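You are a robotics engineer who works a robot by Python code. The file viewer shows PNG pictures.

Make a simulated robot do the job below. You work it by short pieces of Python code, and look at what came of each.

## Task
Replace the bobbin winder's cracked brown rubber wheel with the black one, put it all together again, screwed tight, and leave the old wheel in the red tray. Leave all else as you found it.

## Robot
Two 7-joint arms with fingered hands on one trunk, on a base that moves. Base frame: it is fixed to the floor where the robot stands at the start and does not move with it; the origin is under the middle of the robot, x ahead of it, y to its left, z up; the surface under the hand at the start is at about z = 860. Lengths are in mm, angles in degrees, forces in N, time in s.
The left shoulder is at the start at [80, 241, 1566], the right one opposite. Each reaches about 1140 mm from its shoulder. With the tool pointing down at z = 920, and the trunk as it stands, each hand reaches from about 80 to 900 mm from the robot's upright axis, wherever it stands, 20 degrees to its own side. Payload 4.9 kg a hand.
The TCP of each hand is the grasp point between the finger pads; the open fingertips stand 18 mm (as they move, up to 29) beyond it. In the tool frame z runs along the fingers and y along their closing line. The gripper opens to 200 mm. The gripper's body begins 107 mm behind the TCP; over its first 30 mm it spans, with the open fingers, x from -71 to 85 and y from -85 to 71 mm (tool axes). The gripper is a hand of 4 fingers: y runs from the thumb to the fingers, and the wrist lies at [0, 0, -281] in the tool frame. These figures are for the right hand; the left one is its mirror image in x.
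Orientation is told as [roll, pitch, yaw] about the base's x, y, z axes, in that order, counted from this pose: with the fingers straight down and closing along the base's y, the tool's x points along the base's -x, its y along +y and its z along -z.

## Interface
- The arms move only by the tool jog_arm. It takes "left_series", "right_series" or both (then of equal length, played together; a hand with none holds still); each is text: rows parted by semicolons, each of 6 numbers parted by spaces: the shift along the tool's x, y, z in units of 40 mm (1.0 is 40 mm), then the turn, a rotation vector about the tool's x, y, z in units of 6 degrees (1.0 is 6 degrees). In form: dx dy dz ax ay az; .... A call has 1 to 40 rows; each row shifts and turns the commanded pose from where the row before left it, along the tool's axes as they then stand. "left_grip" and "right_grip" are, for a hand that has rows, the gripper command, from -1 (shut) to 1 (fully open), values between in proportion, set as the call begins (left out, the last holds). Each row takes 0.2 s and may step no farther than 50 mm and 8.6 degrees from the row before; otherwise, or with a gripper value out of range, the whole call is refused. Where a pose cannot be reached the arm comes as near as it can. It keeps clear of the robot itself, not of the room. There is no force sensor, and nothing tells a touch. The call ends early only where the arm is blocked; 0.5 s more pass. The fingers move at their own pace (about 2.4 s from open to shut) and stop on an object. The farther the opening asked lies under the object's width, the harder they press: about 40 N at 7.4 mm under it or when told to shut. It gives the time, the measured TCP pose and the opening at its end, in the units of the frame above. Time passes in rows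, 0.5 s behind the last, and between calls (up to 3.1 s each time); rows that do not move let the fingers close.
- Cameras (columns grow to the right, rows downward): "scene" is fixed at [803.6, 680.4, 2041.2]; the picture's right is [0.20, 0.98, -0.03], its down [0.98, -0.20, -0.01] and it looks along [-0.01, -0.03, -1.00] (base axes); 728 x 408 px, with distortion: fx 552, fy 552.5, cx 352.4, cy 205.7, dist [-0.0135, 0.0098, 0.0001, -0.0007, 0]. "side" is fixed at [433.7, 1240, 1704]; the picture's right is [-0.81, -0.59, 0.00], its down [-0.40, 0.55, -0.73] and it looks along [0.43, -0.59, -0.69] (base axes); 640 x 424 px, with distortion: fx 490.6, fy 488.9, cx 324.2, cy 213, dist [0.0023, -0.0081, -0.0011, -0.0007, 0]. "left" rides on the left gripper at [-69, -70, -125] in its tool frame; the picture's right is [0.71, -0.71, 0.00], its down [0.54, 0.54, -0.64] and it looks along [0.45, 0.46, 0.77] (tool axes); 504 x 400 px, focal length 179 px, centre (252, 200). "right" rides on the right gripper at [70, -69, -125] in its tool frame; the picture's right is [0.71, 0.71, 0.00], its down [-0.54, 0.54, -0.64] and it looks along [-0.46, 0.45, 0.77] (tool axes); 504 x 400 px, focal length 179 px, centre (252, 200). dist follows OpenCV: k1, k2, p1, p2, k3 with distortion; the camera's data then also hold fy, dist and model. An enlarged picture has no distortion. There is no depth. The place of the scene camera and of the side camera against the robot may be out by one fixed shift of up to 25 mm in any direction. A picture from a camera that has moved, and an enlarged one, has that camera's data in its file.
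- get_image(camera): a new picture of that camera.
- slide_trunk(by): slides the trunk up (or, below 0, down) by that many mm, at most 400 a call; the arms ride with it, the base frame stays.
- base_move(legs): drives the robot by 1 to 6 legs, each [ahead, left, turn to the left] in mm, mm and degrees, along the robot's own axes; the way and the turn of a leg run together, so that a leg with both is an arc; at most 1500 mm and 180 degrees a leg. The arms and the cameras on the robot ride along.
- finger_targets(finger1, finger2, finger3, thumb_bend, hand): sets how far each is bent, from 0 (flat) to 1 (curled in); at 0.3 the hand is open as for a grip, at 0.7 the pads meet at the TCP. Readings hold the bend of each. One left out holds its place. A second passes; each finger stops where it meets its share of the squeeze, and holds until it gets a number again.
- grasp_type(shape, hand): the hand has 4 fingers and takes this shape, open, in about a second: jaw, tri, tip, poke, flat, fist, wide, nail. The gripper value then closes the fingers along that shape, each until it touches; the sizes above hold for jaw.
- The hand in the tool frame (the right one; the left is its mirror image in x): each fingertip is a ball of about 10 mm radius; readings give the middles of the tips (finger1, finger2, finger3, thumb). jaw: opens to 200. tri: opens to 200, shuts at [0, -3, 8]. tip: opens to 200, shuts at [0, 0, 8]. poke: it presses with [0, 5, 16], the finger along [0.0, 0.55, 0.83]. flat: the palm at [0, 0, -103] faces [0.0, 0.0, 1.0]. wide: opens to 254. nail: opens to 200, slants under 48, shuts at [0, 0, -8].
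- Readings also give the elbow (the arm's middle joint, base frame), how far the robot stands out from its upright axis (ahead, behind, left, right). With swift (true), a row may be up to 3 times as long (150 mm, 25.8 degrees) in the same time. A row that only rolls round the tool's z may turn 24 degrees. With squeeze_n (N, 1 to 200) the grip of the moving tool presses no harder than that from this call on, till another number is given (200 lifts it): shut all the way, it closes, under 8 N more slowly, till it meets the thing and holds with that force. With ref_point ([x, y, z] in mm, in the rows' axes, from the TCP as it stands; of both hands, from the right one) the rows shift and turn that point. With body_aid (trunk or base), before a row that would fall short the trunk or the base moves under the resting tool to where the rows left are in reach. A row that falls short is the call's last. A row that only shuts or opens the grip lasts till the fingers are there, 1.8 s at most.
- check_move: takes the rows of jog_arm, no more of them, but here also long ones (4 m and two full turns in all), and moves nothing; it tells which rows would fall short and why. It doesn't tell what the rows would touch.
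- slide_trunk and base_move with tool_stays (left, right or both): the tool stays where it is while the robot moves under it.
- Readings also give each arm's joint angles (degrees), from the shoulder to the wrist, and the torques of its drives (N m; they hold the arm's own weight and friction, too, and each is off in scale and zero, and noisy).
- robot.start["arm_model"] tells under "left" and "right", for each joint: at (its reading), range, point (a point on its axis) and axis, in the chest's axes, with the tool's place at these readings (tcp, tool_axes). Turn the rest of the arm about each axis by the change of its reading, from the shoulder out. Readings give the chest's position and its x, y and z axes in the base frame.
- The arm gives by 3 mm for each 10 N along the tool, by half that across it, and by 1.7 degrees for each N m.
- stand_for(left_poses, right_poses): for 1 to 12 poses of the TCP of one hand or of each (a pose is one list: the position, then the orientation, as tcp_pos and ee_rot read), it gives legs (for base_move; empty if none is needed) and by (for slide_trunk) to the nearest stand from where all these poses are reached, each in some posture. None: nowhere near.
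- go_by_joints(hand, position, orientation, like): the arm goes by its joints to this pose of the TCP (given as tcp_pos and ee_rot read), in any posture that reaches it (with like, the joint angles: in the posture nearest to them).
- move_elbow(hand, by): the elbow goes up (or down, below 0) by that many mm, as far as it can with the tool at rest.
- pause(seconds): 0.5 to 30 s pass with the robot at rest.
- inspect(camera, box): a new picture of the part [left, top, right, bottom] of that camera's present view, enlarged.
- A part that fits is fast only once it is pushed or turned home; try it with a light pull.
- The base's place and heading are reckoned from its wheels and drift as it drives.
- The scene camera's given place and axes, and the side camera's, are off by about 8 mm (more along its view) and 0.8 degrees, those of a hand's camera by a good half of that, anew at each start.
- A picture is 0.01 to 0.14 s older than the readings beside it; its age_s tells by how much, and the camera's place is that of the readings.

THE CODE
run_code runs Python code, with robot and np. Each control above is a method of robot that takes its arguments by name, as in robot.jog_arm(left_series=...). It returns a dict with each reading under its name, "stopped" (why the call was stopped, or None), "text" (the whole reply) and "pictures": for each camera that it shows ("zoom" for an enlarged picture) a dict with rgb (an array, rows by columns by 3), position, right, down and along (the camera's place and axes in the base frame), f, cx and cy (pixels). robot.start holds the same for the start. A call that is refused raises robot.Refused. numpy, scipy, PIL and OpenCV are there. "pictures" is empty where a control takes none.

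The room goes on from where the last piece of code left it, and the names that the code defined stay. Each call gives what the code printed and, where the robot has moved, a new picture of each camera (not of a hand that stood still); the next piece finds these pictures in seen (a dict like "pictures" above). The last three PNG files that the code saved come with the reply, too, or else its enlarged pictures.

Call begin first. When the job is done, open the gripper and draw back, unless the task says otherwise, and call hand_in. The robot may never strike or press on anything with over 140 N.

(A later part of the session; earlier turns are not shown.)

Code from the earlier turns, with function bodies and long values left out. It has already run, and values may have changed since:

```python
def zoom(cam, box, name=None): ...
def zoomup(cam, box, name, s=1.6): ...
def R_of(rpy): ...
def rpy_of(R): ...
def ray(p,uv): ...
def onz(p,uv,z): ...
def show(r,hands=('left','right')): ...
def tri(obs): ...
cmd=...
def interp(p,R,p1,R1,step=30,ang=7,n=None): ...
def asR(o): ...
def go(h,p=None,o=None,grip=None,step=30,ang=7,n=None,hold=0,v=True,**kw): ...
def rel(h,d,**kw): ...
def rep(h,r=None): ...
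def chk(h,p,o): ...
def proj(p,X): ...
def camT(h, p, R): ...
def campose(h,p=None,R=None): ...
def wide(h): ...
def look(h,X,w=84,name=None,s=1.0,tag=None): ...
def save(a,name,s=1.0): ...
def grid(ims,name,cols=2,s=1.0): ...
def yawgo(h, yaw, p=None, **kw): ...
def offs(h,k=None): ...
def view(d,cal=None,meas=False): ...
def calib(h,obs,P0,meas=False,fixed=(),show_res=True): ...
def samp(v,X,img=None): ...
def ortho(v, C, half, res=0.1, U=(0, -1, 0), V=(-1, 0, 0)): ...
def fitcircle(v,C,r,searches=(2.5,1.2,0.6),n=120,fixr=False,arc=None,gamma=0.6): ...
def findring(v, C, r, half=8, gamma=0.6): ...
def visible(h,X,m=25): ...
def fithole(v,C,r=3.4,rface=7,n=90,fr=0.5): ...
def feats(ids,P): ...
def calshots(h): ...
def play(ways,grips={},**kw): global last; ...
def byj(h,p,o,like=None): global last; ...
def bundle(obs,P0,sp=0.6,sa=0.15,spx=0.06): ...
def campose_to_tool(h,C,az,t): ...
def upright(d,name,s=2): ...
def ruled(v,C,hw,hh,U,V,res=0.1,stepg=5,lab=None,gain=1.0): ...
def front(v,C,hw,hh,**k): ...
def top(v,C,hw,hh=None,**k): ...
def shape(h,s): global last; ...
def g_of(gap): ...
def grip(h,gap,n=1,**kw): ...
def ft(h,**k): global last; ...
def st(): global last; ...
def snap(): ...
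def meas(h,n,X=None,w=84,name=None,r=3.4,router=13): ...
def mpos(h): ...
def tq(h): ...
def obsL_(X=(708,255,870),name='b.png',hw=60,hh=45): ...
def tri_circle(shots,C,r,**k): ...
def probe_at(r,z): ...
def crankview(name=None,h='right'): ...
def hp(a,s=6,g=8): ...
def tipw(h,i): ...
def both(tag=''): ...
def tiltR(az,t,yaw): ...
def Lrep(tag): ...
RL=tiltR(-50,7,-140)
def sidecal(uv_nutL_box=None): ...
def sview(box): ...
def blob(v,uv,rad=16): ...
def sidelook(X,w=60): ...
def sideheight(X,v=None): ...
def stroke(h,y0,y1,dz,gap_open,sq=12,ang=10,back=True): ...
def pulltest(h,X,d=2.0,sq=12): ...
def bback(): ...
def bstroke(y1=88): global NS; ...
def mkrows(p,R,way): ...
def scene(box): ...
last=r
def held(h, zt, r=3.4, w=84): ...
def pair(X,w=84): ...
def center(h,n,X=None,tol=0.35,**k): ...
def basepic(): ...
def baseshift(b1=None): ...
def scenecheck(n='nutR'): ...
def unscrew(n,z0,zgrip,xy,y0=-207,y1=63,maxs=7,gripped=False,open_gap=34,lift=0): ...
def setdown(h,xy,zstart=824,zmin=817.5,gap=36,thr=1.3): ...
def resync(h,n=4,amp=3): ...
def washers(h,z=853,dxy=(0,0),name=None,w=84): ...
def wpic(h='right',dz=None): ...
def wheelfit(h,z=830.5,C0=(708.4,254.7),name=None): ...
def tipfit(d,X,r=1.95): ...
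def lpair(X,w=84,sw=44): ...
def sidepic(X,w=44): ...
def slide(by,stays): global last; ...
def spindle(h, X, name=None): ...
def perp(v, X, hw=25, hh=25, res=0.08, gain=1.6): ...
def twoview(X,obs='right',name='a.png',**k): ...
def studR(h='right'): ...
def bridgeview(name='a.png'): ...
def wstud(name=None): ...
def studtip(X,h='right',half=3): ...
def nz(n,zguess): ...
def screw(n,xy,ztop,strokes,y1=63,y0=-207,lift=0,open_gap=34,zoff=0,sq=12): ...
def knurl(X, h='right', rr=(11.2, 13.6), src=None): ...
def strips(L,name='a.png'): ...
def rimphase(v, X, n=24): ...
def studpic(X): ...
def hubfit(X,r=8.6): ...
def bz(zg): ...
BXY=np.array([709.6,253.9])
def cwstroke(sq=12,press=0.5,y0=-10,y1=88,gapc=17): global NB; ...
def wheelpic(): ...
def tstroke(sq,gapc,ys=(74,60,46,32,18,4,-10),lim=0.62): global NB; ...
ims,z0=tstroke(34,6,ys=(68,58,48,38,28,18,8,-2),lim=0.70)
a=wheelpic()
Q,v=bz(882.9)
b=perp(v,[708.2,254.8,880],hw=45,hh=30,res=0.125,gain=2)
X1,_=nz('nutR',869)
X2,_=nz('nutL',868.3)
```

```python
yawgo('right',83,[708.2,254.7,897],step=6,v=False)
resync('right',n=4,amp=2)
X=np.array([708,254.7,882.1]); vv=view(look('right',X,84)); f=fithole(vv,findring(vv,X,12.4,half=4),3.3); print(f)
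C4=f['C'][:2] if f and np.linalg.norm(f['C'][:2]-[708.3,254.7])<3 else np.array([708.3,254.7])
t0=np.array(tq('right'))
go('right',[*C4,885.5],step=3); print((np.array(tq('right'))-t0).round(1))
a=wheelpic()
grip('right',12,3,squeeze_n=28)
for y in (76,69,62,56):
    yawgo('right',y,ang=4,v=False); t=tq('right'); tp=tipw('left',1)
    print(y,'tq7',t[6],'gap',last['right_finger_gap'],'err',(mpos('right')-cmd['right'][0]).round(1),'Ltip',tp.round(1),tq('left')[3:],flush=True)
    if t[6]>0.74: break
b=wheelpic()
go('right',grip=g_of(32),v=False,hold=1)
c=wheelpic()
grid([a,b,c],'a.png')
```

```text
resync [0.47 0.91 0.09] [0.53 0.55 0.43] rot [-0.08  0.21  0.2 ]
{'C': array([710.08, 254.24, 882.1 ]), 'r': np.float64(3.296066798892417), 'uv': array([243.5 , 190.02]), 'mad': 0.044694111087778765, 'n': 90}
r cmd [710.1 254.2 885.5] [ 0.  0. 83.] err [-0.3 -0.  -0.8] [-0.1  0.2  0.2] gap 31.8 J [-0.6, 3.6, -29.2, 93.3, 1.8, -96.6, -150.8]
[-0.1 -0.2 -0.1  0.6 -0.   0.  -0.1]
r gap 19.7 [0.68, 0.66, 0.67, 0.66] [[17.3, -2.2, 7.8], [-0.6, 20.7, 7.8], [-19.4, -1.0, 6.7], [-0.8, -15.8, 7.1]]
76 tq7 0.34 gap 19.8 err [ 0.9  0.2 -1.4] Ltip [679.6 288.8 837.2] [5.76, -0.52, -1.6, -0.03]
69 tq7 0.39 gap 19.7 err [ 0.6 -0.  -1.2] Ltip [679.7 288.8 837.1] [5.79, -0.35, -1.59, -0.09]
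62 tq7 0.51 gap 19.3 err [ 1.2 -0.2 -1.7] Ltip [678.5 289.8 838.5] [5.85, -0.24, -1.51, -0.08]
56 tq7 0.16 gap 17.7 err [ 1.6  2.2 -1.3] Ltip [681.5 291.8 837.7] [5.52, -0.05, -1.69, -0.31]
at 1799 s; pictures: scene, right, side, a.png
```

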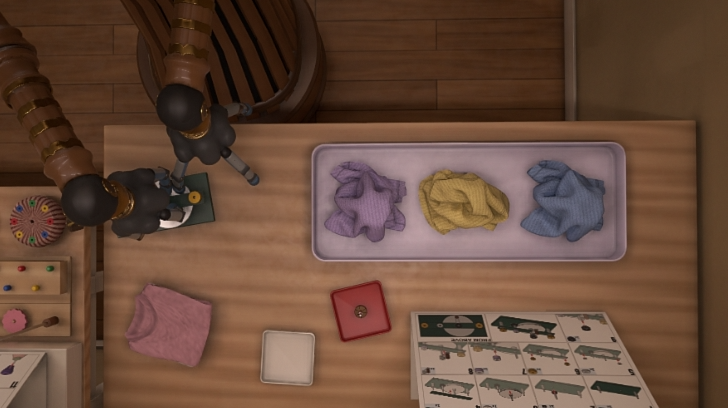

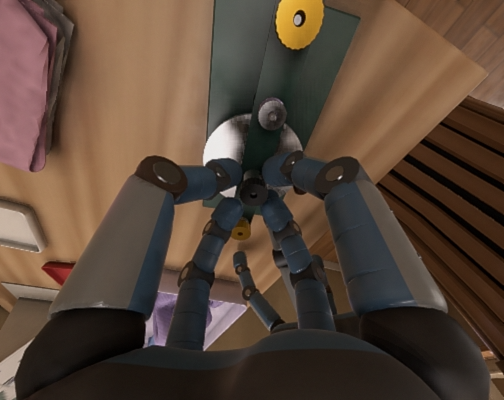

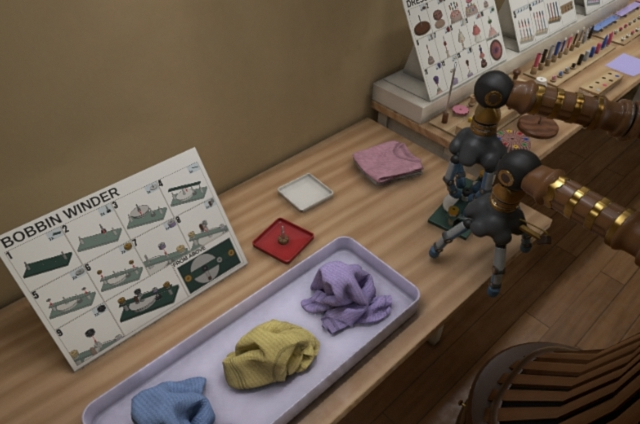

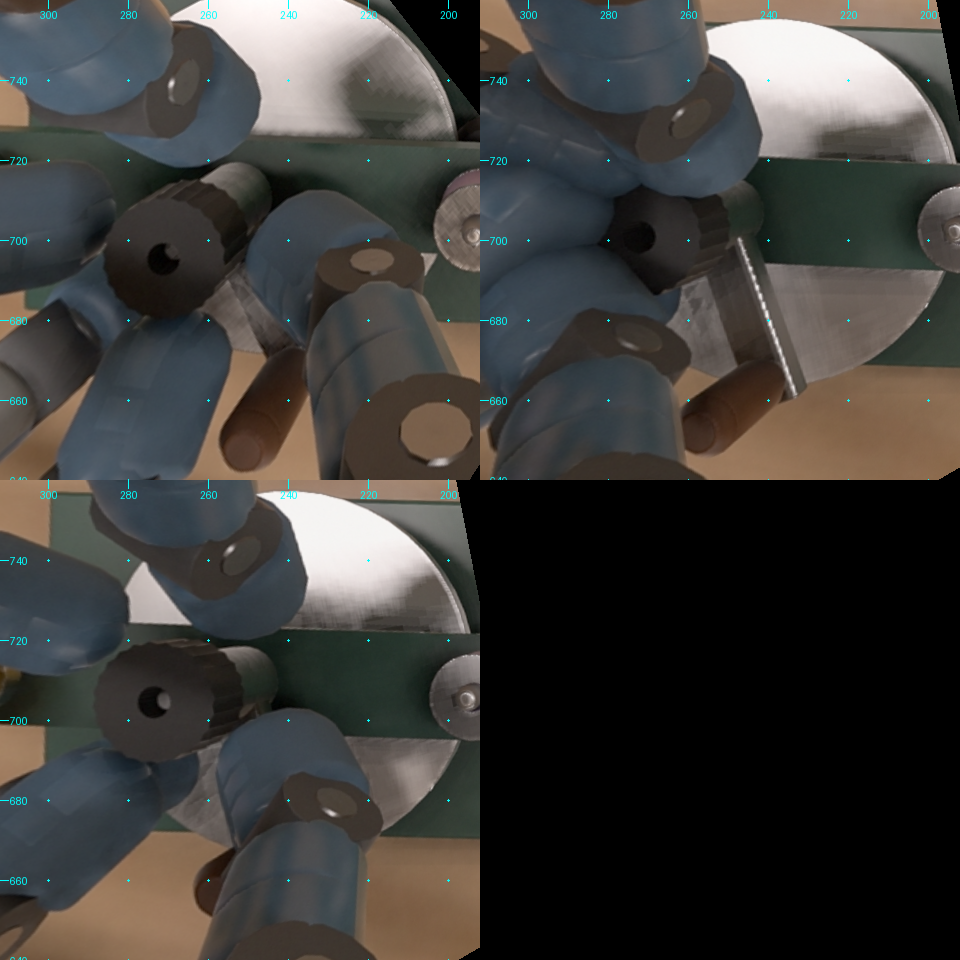

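```python
yawgo('right',72,ang=5,v=False)
a=wheelpic()
def tipcentre():
    T=np.array(last['right_fingertips']); return np.array([(T[0,0]+T[2,0])/2,(T[1,1]+T[3,1])/2,0]),T
X=np.array([708,254.7,882.1]); vv=view(look('right',X,84)); f=fithole(vv,findring(vv,X,12.4,half=4),3.3); print(f['C'],cmd['right'][0],mpos('right'))
for i in range(2):
    go('right',grip=g_of(18),v=False,hold=3,squeeze_n=7)
    c,T=tipcentre(); vv=view(look('right',X,84)); f=fithole(vv,findring(vv,X,12.4,half=4),3.3)
    print('tips',T.tolist(),'centre',c.round(2),'world',(cmd['right'][1]@c).round(2),'cam',f and (f['C']-cmd['right'][0]).round(2),'err',(mpos('right')-cmd['right'][0]).round(1))
    if i==0: b=top(vv,X,25,res=0.1,gain=1.8)
    go('right',grip=g_of(31),v=False,hold=1)
    break
grid([a,b],'a.png')
```

```text
[708.78 253.33 882.1 ] [710.08 254.24 885.51] [710.5 254.1 885.8]
tips [[21.2, 0.3, 8.5], [-0.4, 21.3, 7.4], [-18.6, 0.1, 7.4], [0.0, -19.5, 6.9]] centre [1.3 0.9 0. ] world [-1.26 -0.96  0.  ] cam [-1.21 -0.16 -3.41] err [-1.6 -1.  -1.3]
at 1804 s; pictures: scene, right, side, a.png
```

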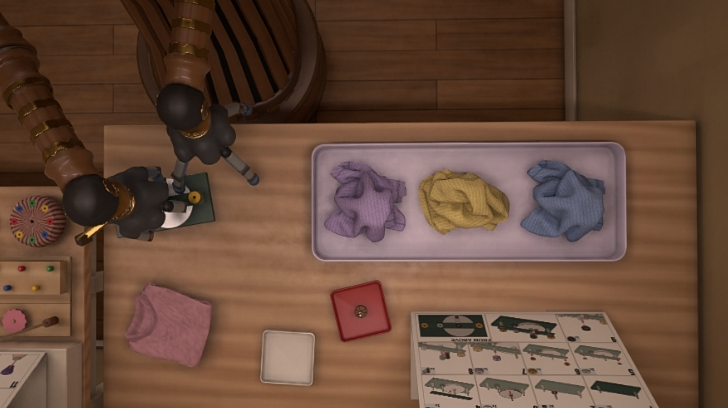

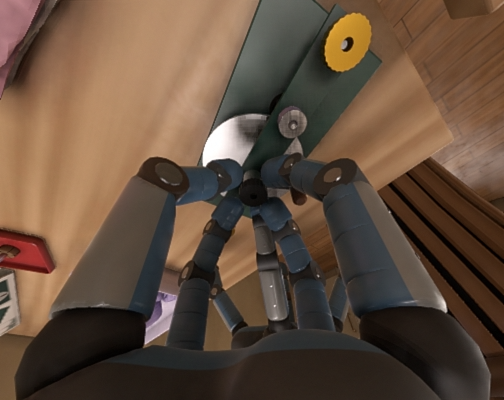

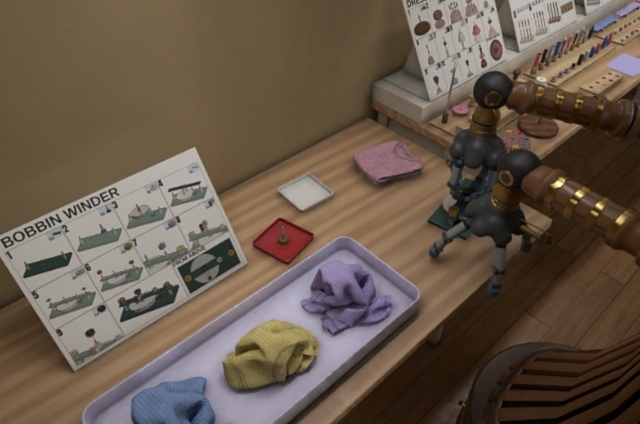

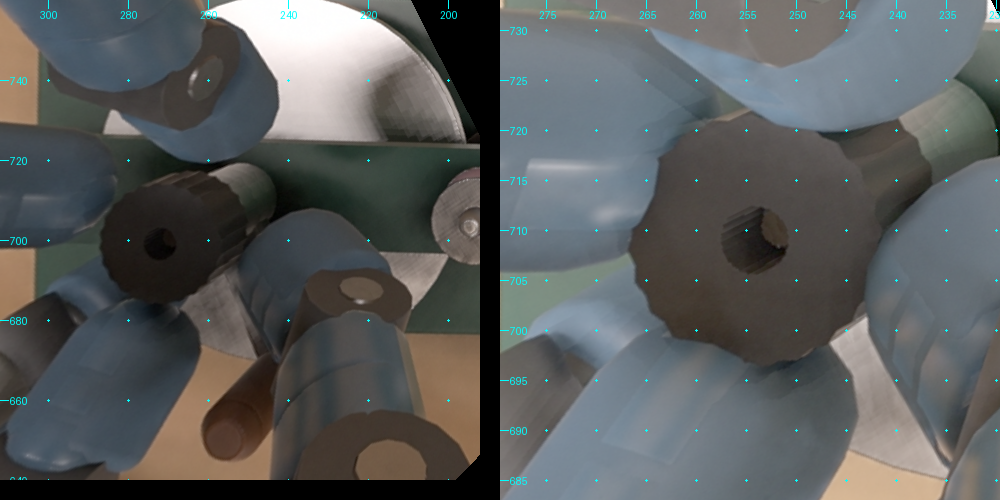

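```python
C4=cmd['right'][0][:2]+[-1.25,-0.7]
yawgo('right',82,[*C4,887.3],ang=5,v=False)
def jstroke(ys,sq=24,gapc=13,lim=0.72):
    go('right',grip=g_of(18),v=False,hold=2,squeeze_n=8); c,T=tipcentre(); print('centre',c.round(2),T[:,2])
    X=np.array([708,254.7,882.1]); im=top(view(look('right',X,84)),X,25,res=0.125,gain=1.8); ims=[im]
    if np.linalg.norm(c)>1.3:
        go('right',grip=g_of(31),v=False,hold=1); rel('right',0.8*(cmd['right'][1]@c),v=False)
        go('right',grip=g_of(18),v=False,hold=2,squeeze_n=8); c,T=tipcentre(); print('centre',c.round(2))
    go('right',grip=g_of(gapc),v=False,hold=1,squeeze_n=sq)
    for y in ys:
        yawgo('right',y,ang=3,v=False); t=tq('right'); tp=tipw('left',1); c,T=tipcentre()
        lat=[T[0,1],T[1,0],T[2,1],T[3,0]]
        print(y,'tq7',t[6],'gap',last['right_finger_gap'],'lat',lat,'err',(mpos('right')-cmd['right'][0]).round(1),'Ltip',tp.round(1),tq('left')[6],flush=True)
        if t[6]>lim or max(np.abs(lat))>4.5: break
    ims.append(top(view(look('right',X,84)),X,25,res=0.125,gain=1.8))
    go('right',grip=g_of(31),v=False,hold=1,squeeze_n=8)
    ims.append(wheelpic()); return ims
ims=jstroke((78,74,70,66,62,58,55))
grid(ims,'a.png')
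```

```text
centre [0.2  0.85 0.  ] [6.8 7.1 8.4 8. ]
78 tq7 0.27 gap 24.4 lat [np.float64(-2.8), np.float64(1.1), np.float64(0.4), np.float64(0.2)] err [-0.6  0.6 -2.7] Ltip [681.5 289.2 837.4] -0.31
74 tq7 0.32 gap 24.4 lat [np.float64(-2.8), np.float64(-0.5), np.float64(0.4), np.float64(0.2)] err [-0.9  0.6 -2.5] Ltip [681.7 288.7 837.1] -0.3
70 tq7 0.37 gap 24.3 lat [np.float64(-2.8), np.float64(-0.5), np.float64(1.6), np.float64(-0.4)] err [-1.   0.4 -2.4] Ltip [679.8 288.1 836.5] -0.4
66 tq7 0.36 gap 24.2 lat [np.float64(-1.0), np.float64(-0.1), np.float64(-0.6), np.float64(-0.4)] err [-0.9  0.3 -2.5] Ltip [680.  288.4 836.6] -0.22
62 tq7 0.5 gap 24.2 lat [np.float64(4.1), np.float64(-0.1), np.float64(0.9), np.float64(-0.4)] err [ 0.2  0.7 -2. ] Ltip [680.1 288.2 835.5] -0.28
58 tq7 0.5 gap 24.1 lat [np.float64(3.0), np.float64(-0.4), np.float64(0.9), np.float64(0.2)] err [-0.3  0.9 -1.9] Ltip [679.5 288.1 835.7] -0.29
55 tq7 0.52 gap 23.8 lat [np.float64(0.9), np.float64(0.9), np.float64(0.9), np.float64(0.2)] err [-0.3  0.9 -1.9] Ltip [680.1 290.1 837.2] -0.3
at 1814 s; pictures: scene, right, side, a.png
```

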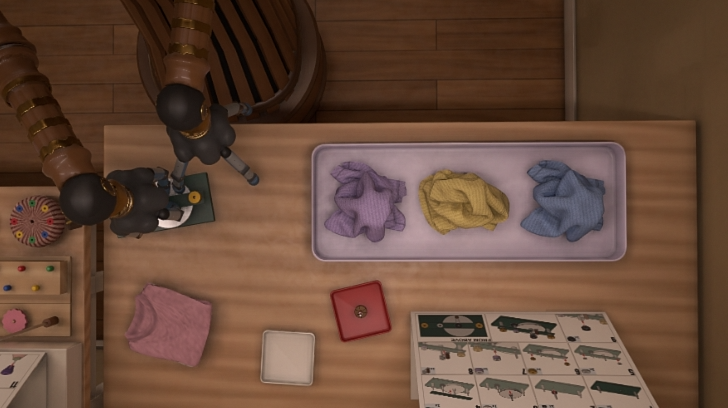

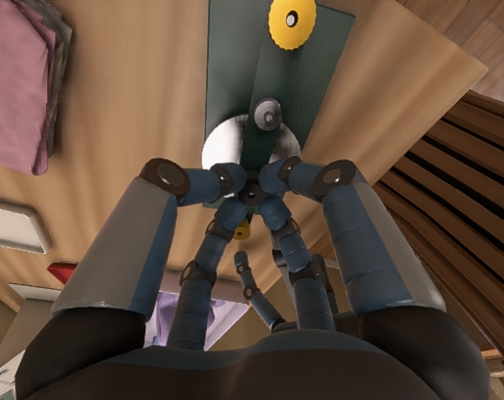

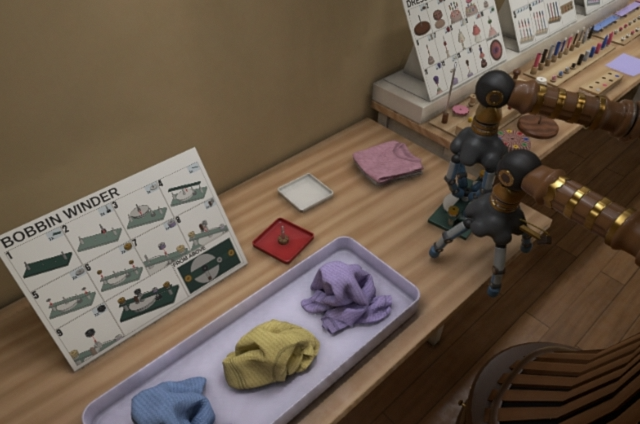

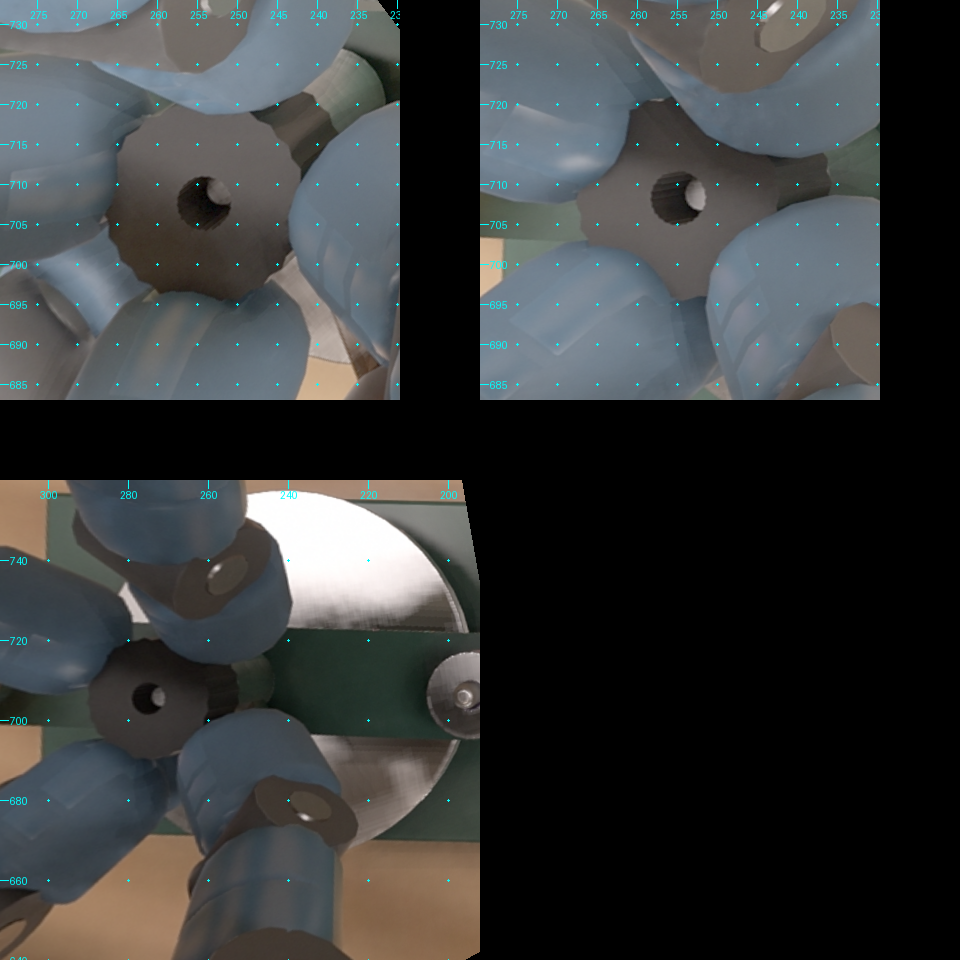

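```python
grip('right',32,3,squeeze_n=12)
assert last['right_finger_gap']>29
def jstroke(ys,sq=24,gapc=13,lim=0.72,y1=84):
    assert last['right_finger_gap']>29
    yawgo('right',y1,[*C4,cmd['right'][0][2]],ang=8,v=False)
    go('right',grip=g_of(18),v=False,hold=2,squeeze_n=10); c,T=tipcentre()
    go('right',grip=g_of(gapc),v=False,hold=1,squeeze_n=sq); out=[]
    for y in ys:
        yawgo('right',y,ang=3,v=False); t=tq('right'); tp=tipw('left',1); _,T=tipcentre()
        lat=np.array([T[0,1],T[1,0],T[2,1],T[3,0]]); out.append(t[6])
        if t[6]>lim or max(np.abs(lat))>5: print('stop at',y,lat); break
    print('centre',c.round(1),'tq7',out,'lat',lat,'gap',last['right_finger_gap'],'err',(mpos('right')-cmd['right'][0]).round(1),'Ltip',tp.round(1),tq('left')[6],flush=True)
    go('right',grip=g_of(32),v=False,hold=3,squeeze_n=12)
    return out
ims=[]
for k in range(3):
    o=jstroke((76,68,62,57,53))
    yawgo('right',72,ang=8,v=False); ims.append(wheelpic())
    if max(o)>0.7 or o[-1]<0.35: break
grid(ims,'a.png')
```

```text
r gap 31.3 [0.67, 0.66, 0.66, 0.64] [[20.9, 1.4, 5.0], [0.6, 20.8, 5.4], [-22.3, 1.8, 7.8], [0.5, -21.0, 5.6]]
centre [-0.6 -0.5  0. ] tq7 [0.36, 0.43, 0.46, 0.51, 0.5] lat [ 0.2 -1.6 -1.8 -0.5] gap 27.1 err [-1.2  1.3 -1.5] Ltip [681.3 290.  836.5] -0.31
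stop at 62 [ 5.1  2.9 -4.6  0.3]
centre [-0.3 -0.4  0. ] tq7 [0.48, 0.48, 0.55] lat [ 5.1  2.9 -4.6  0.3] gap 29.2 err [-3.   0.3  0.5] Ltip [680.8 289.9 838.3] -0.33
stop at 68 [-3.3  6.2  3.6 -0.4]
centre [-0.8 -1.2  0. ] tq7 [0.45, 0.46] lat [-3.3  6.2  3.6 -0.4] gap 29.7 err [-0.9  0.3  3.8] Ltip [680.1 290.  837.1] -0.27
at 1840 s; pictures: scene, right, side, a.png
```

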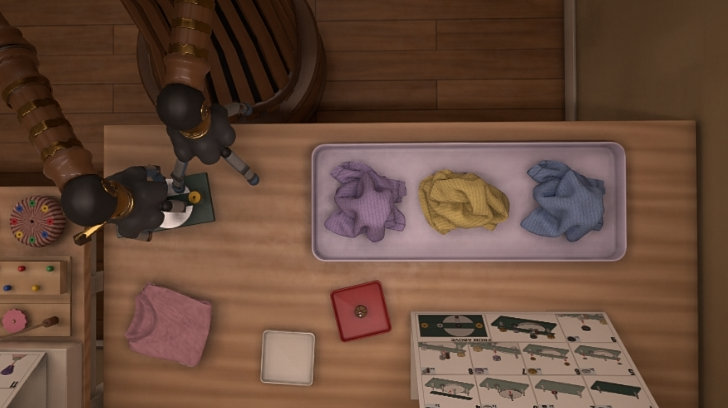

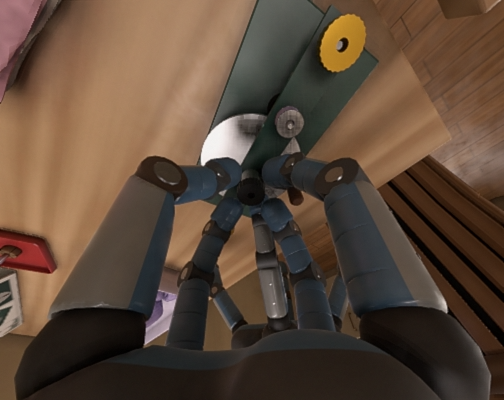

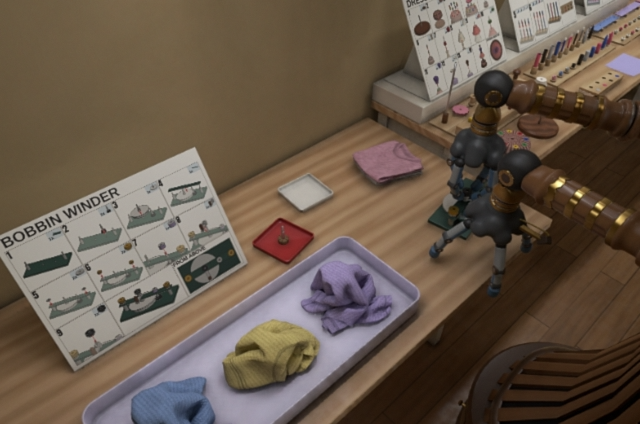

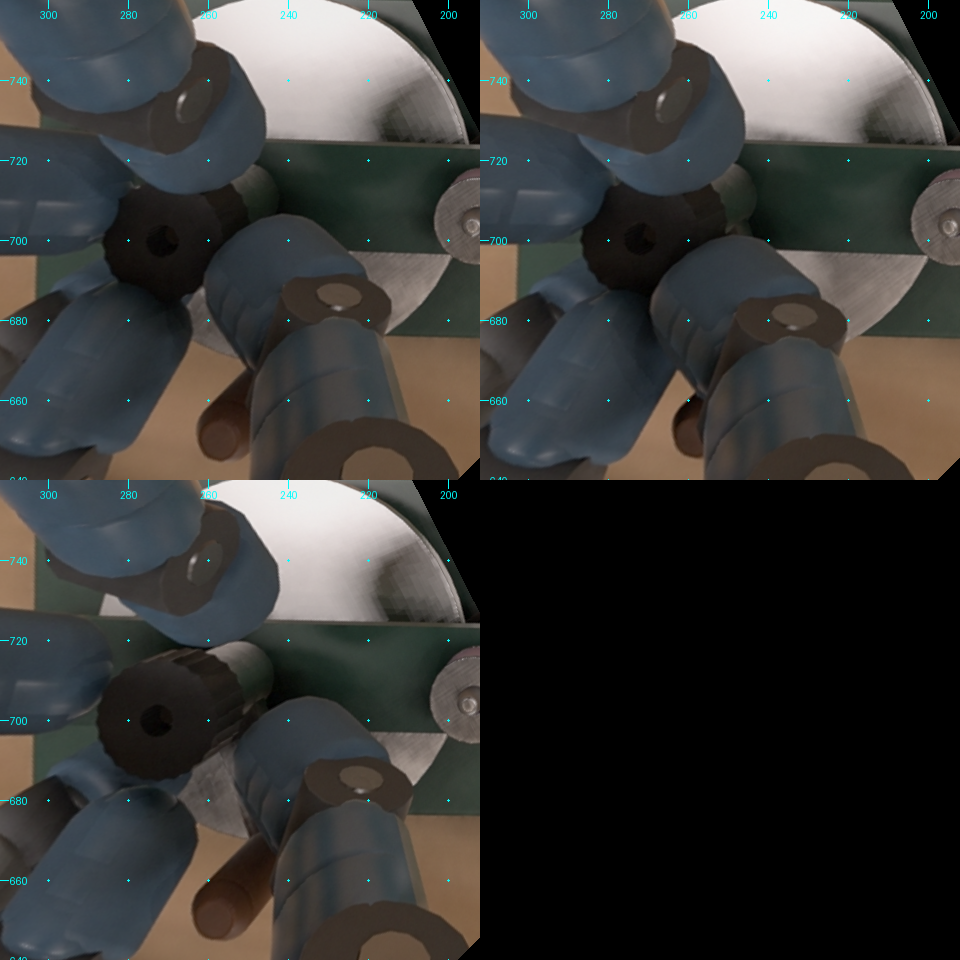

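```python
grip('right',40,3,squeeze_n=12)
resync('right',n=4,amp=2)
X=np.array([708,254.7,882.1]); vv=view(look('right',X,84)); f=fithole(vv,findring(vv,X,12.4,half=4),3.3); print(f, cmd['right'][0])
g=fitcircle(vv,f['C'],12.4,searches=(0.8,0.5)); print(g)
a=top(vv,X,25,res=0.1,gain=1.8); b=wheelpic()
Q,v=bz(882.9); print(Q)
grid([a,b,perp(v,[708.2,254.8,880],hw=25,hh=25,res=0.1,gain=2)],'a.png'); Lrep('L')
```

```text
r gap 39.1 [0.62, 0.62, 0.62, 0.62] [[30.4, 0.2, 7.2], [0.5, 30.3, 8.7], [-29.7, 0.4, 7.9], [0.2, -30.4, 8.2]]
resync [ 0.08  0.35 -0.11] [0.27 1.04 1.02] rot [ 0.25  0.44 -0.1 ]
{'C': array([708.94, 254.62, 882.1 ]), 'r': np.float64(3.1494254416965384), 'uv': array([248.98, 195.97]), 'mad': 0.11864529636659116, 'n': 90} [708.92 253.9  887.2 ]
{'C': array([709.03, 254.66, 882.1 ]), 'r': np.float64(12.395478269752616), 'uv': array([248.34, 195.98]), 'mad': 0.1477643737548302, 'n': 120}
[708.31 254.88 882.93]
L tip [-0.2, 109.8, 8.5] [679.7 289.6 838.3] rot(tool) [-2.5  0.3 -0.3] tq [5.8, -0.21, -1.79, -0.25]
at 1843 s; pictures: scene, right, side, a.png
```

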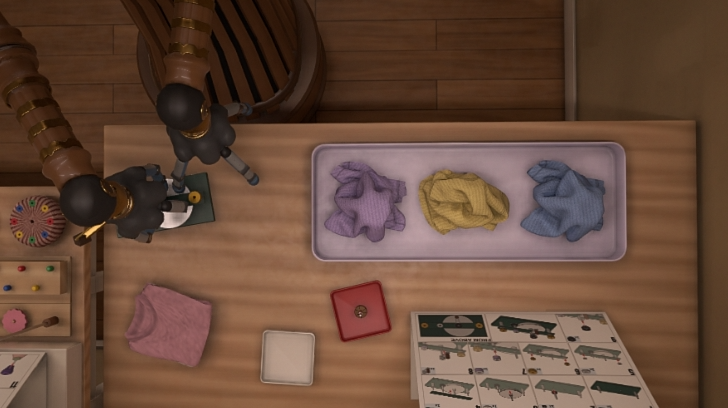

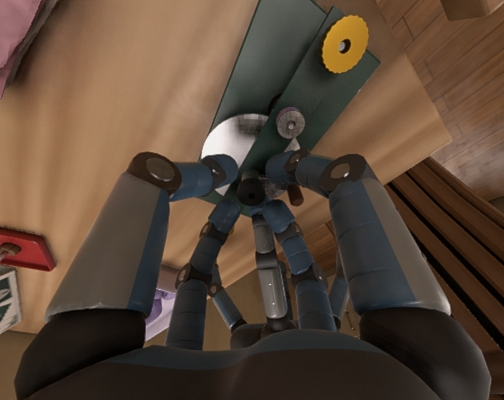

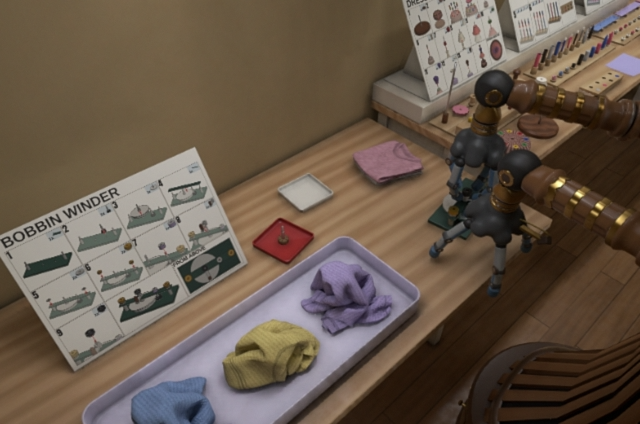

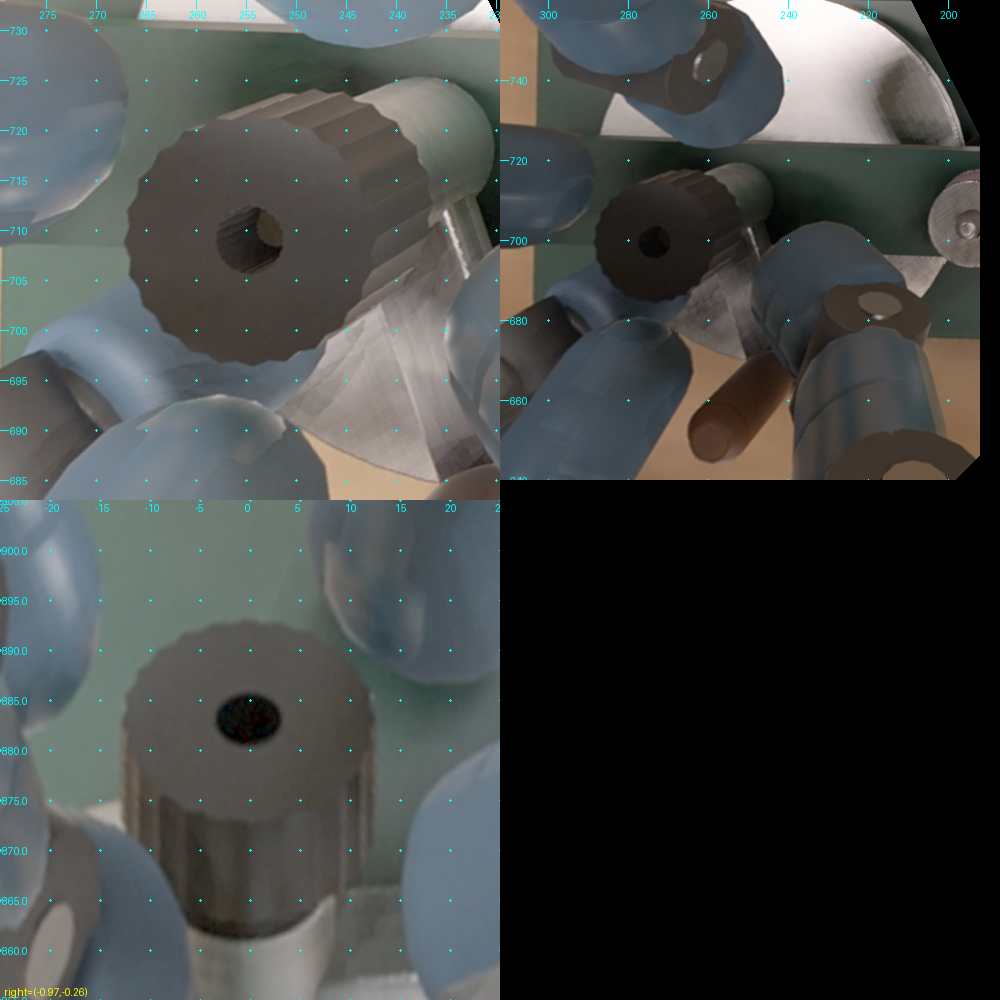

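```python
C4=np.array([708.9,254.5])
Xb=np.array([708.9,254.6,882.1])
def kn():
    v=view(look('right',Xb,84)); f=fithole(v,findring(v,Xb,3.3,half=3),3.3); C=f['C'] if f else Xb
    th=np.radians(np.arange(0,360,0.25)); r=np.arange(9.5,15,0.07)
    pts=C+np.stack([np.cos(th)[None]*r[:,None],np.sin(th)[None]*r[:,None],0*th[None]*r[:,None]],-1)
    im=np.nan_to_num(samp(v,pts)); return (255*(im/255).clip(0,1)**(1/2.2)).astype(np.uint8)[::-1]
def opened():
    T=np.array(last['right_fingertips']); return np.linalg.norm(T[:,:2],axis=1).min()>25
def kstroke(ys,y1,z,sq=26,gapc=13,lim=0.72):
    assert opened()
    yawgo('right',y1,[*C4,z],ang=8,v=False); L=[kn()]
    go('right',grip=g_of(17),v=False,hold=3,squeeze_n=12); c,T=tipcentre(); print('centre',c.round(1),'tipz',T[:,2])
    go('right',grip=g_of(gapc),v=False,hold=0,squeeze_n=sq)
    for y in ys:
        yawgo('right',y,ang=3,v=False); t=tq('right'); tp=tipw('left',1); _,T=tipcentre()
        lat=np.array([T[0,1],T[1,0],T[2,1],T[3,0]]); L.append(kn())
        print(y,'tq7',t[6],'gap',last['right_finger_gap'],'lat',lat,'tipz',T[:,2],'err',(mpos('right')-cmd['right'][0]).round(1),'Ltip',tp.round(1),tq('left')[6],flush=True)
        if t[6]>lim or max(np.abs(lat))>5: break
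    go('right',grip=g_of(40),v=False,hold=2,squeeze_n=12); L.append(kn()); print('opened',opened())
    return L
L=kstroke((75,70,65,60,55,50),80,885.6)
strips(L)
```

```text
centre [-0.2  0.4  0. ] tipz [6.7 5.1 5.6 5.7]
75 tq7 0.34 gap 28.3 lat [-0.9  1.9  0.9 -0.3] tipz [4.6 5.8 5.8 5.3] err [-0.4 -1.5 -1.5] Ltip [680.  289.3 838.3] -0.26
70 tq7 0.27 gap 28.3 lat [-0.9  1.9  0.9 -0.3] tipz [4.6 5.8 5.8 5.3] err [-0.6 -1.5 -1.4] Ltip [680.1 289.1 838.5] -0.2
65 tq7 0.33 gap 28.1 lat [-1.6  1.9  0.9  0.2] tipz [4.8 5.8 5.8 5.2] err [-0.7 -1.6 -1.4] Ltip [679.8 289.  838.6] -0.12
60 tq7 0.45 gap 28.1 lat [ 1.1 -1.5  0.1  0.2] tipz [5.4 4.6 6.3 5.2] err [-1.  -1.3 -1.5] Ltip [679.8 289.2 838.5] -0.12
55 tq7 0.47 gap 28.1 lat [ 1.6 -0.6  0.9  0.2] tipz [5.  5.7 5.7 5.2] err [-0.8 -1.4 -1.6] Ltip [680.2 289.5 838.6] -0.32
50 tq7 0.49 gap 27.8 lat [0.6 0.5 0.9 0.2] tipz [4.8 4.7 5.7 5.2] err [-0.8 -1.3 -1.6] Ltip [680.6 290.  838.4] -0.31
opened True
at 1854 s; pictures: scene, right, side, a.png
```

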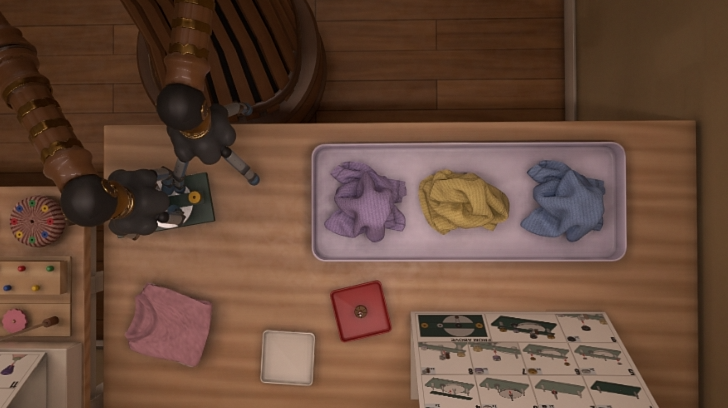

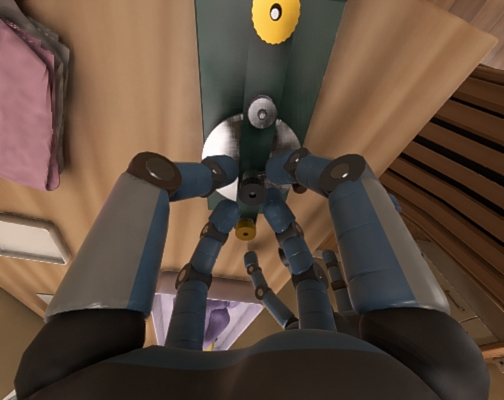

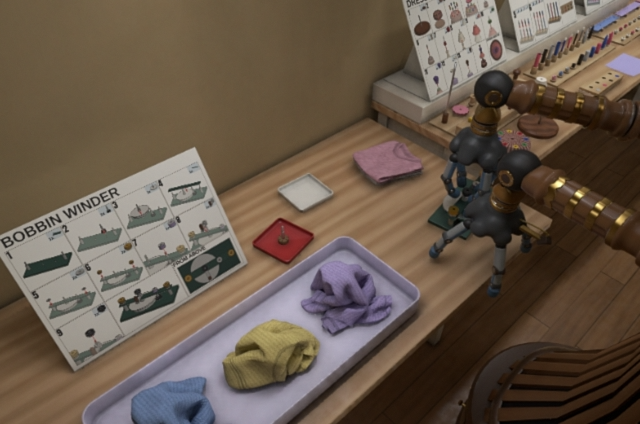

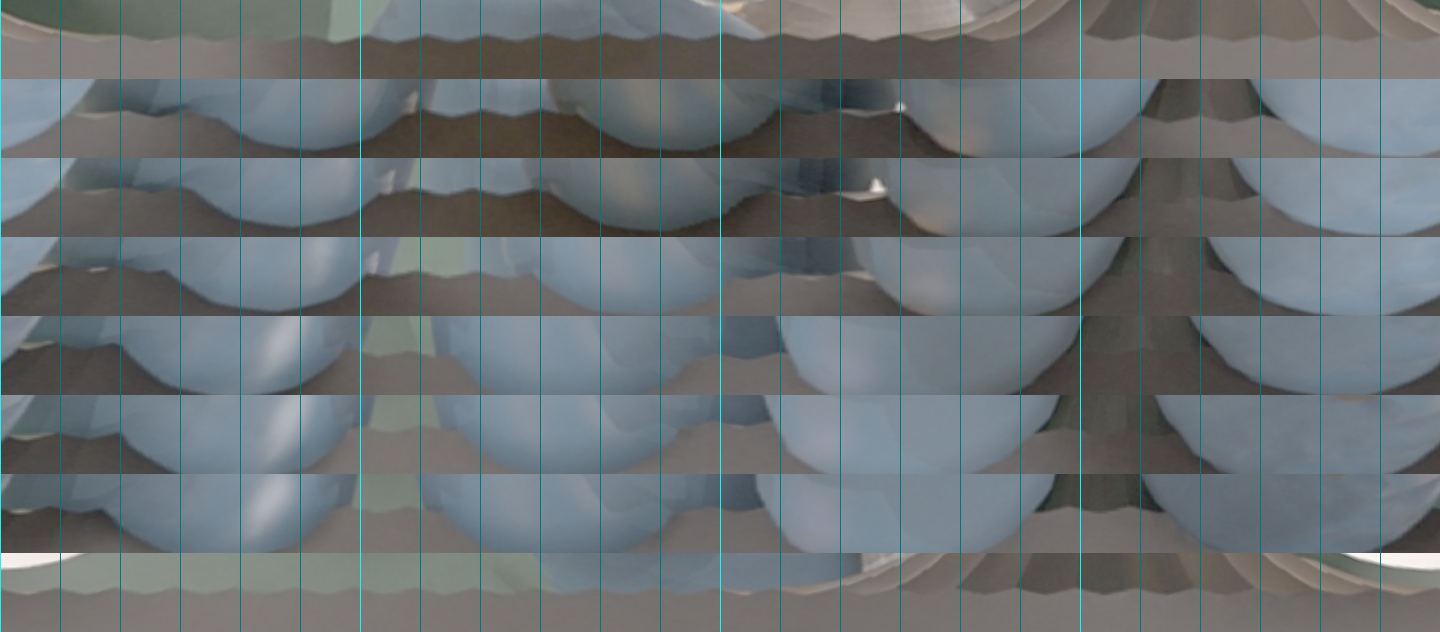

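```python
def handle_az():
    # azimuth of the crank's handle from its top face, as seen by the right camera
    v=view(look('right',[675,245,880],130)); res=0.2; X=np.array([680,250,886.]); 
    a,b=np.meshgrid(np.arange(-40,40,res),np.arange(-40,40,res)); pts=X+np.stack([a,b,0*a],-1)
    im=np.nan_to_num(samp(v,pts)); m=(im[...,0]>1.35*im[...,2]+4)&(im[...,0]>1.3*im[...,1])&(im[...,0]<120)
    return top(v,X,40,res=0.2,stepg=10,gain=1.5)
def kstroke(ys,y1,z,sq=28,gapc=12,lim=0.72):
    assert opened()
    yawgo('right',y1,[*C4,z],ang=8,v=False); L=[kn()]
    go('right',grip=g_of(gapc),v=False,hold=3,squeeze_n=sq); c,T=tipcentre(); print('centre',c.round(1),'tipz',T[:,2],'gap',last['right_finger_gap']); L.append(kn())
    for y in ys:
        yawgo('right',y,ang=3,v=False); t=tq('right'); tp=tipw('left',1); _,T=tipcentre()
        lat=np.array([T[0,1],T[1,0],T[2,1],T[3,0]]); L.append(kn())
        print(y,'tq7',t[6],'gap',last['right_finger_gap'],'lat',lat,'tipz',T[:,2],'err',(mpos('right')-cmd['right'][0]).round(1),'Ltip',tp.round(1),tq('left')[6],flush=True)
        if t[6]>lim or max(np.abs(lat))>5: break
    go('right',grip=g_of(40),v=False,hold=2); L.append(kn()); print('opened',opened())
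    return L
yawgo('right',72,ang=8,v=False); h0=handle_az()
L=kstroke((75,70,65,60,55,50),80,885.6)
yawgo('right',72,ang=8,v=False); h1=handle_az()
strips(L); grid([h0,h1],'b.png')
```

```text
centre [-0.3 -0.6  0. ] tipz [7.1 6.8 5.5 7.6] gap 23.2
75 tq7 0.5 gap 23.2 lat [-2.6  0.8  2.8  0.6] tipz [7.1 7.4 6.3 7.6] err [-0.4  0.2 -2.6] Ltip [679.5 289.5 838. ] -0.43
70 tq7 0.5 gap 23.2 lat [-1.6  0.1  0.2  0.6] tipz [7.7 7.3 6.4 7.6] err [-0.5  0.3 -2.6] Ltip [681.4 290.6 838.3] -0.41
65 tq7 0.5 gap 23.2 lat [-0.2  0.1  0.2  0.6] tipz [6.7 7.3 6.4 7.6] err [-0.6  0.3 -2.6] Ltip [681.4 290.7 838.5] -0.46
60 tq7 0.51 gap 23.2 lat [-0.2 -0.7  0.2  0.2] tipz [6.7 7.1 6.4 7.4] err [-0.7  0.  -2.6] Ltip [681.2 290.8 837.8] -0.49
55 tq7 0.52 gap 23.2 lat [-0.2 -0.7 -0.9  0.2] tipz [6.7 7.1 6.4 7.4] err [-0.9  0.  -2.5] Ltip [679.5 290.9 837.5] -0.34
50 tq7 0.48 gap 23.2 lat [-0.2  0.2 -0.2 -0.7] tipz [6.7 7.4 5.7 6.8] err [-0.8  0.2 -2.5] Ltip [680.3 292.  837.3] -0.5
opened True
at 1866 s; pictures: scene, right, side, a.png, b.png
```

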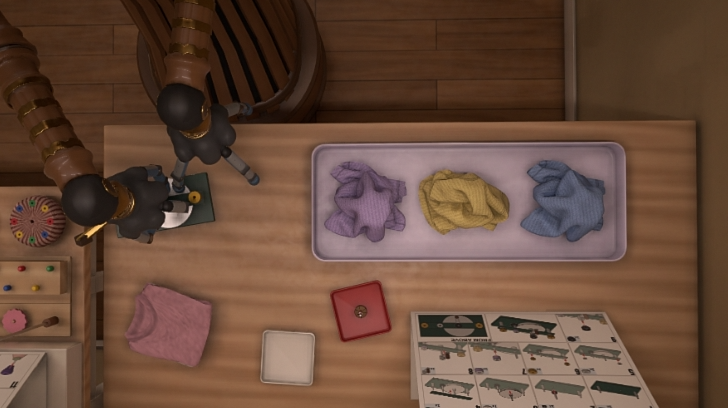

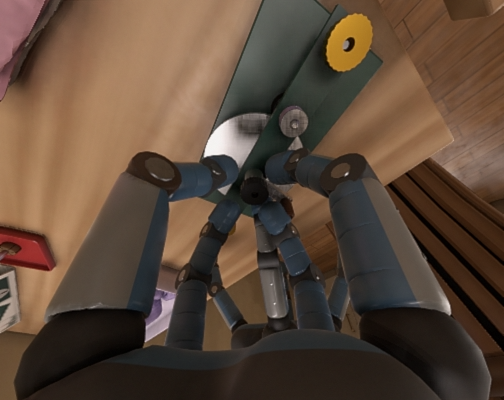

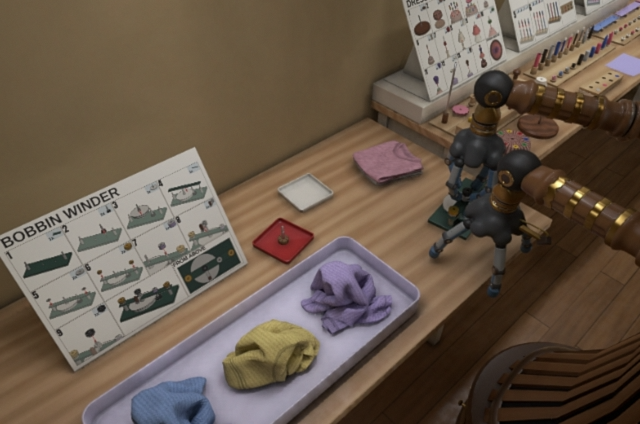

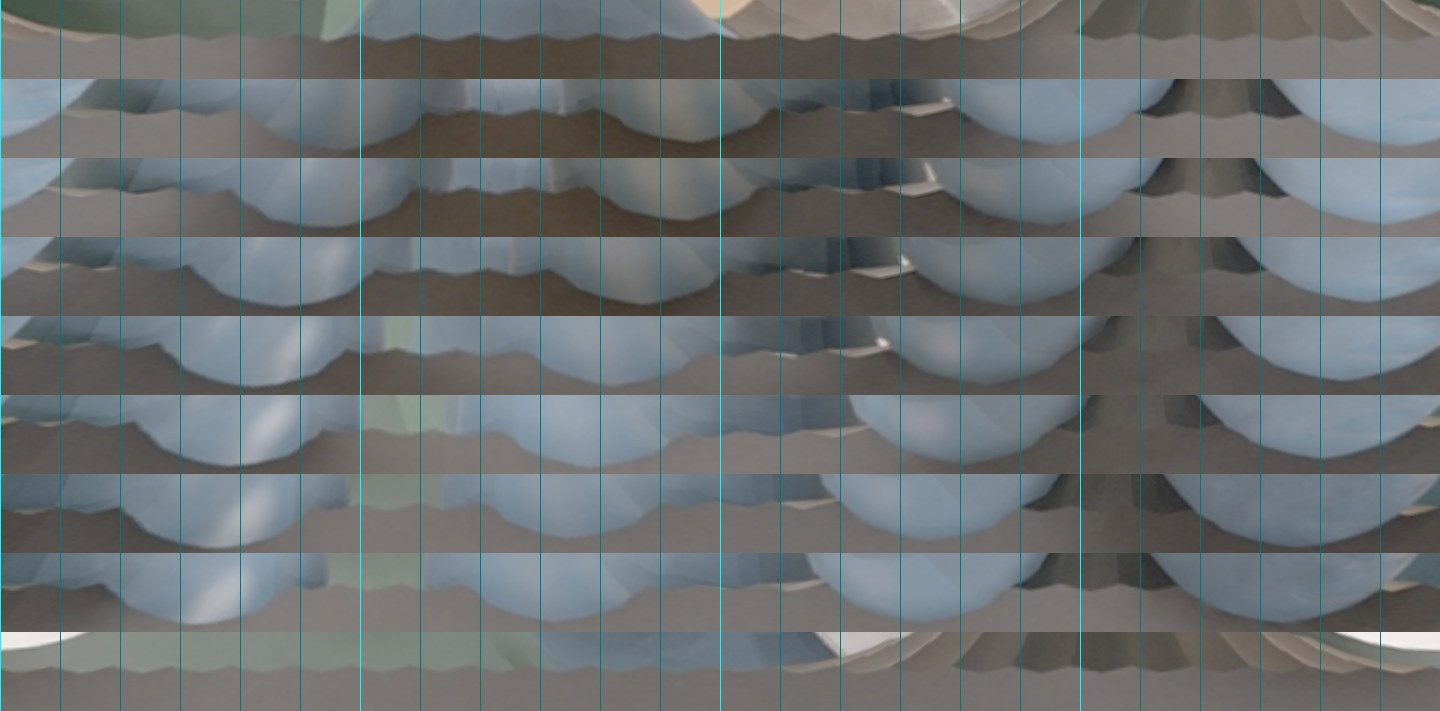

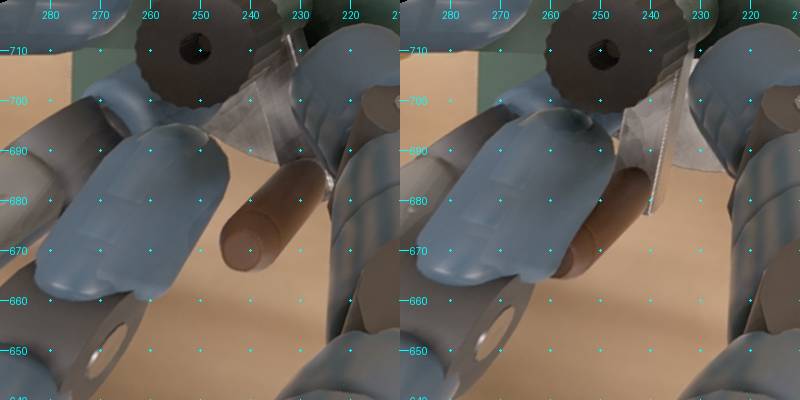

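```python
yawgo('right',48,ang=6,v=False)
rel('right',[0,0,30],step=6,v=False)
yawgo('right',0,ang=8,v=False)
a=wheelpic(); h=handle_az()
v=view(look('right',[690,270,845],130)); save(top(v,[690,265,856],55,res=0.14,stepg=10,gain=1.3),'a.png')
Lrep('L'); print(last['left_fingertips'])
vl=view(look('left',[685,270,850],100)); save(vl['rgb'],'b.png')
```

```text
L tip [0.6, 109.4, 8.4] [678.3 290.1 838.1] rot(tool) [-2.5  0.  -0.2] tq [5.92, -0.34, -1.72, -0.21]
[[-109.6, 0.1, 7.7], [0.6, 109.4, 8.4], [109.7, -0.4, 7.7], [-0.1, -110.3, 7.9]]
at 1870 s; pictures: scene, right, side, a.png, b.png
```

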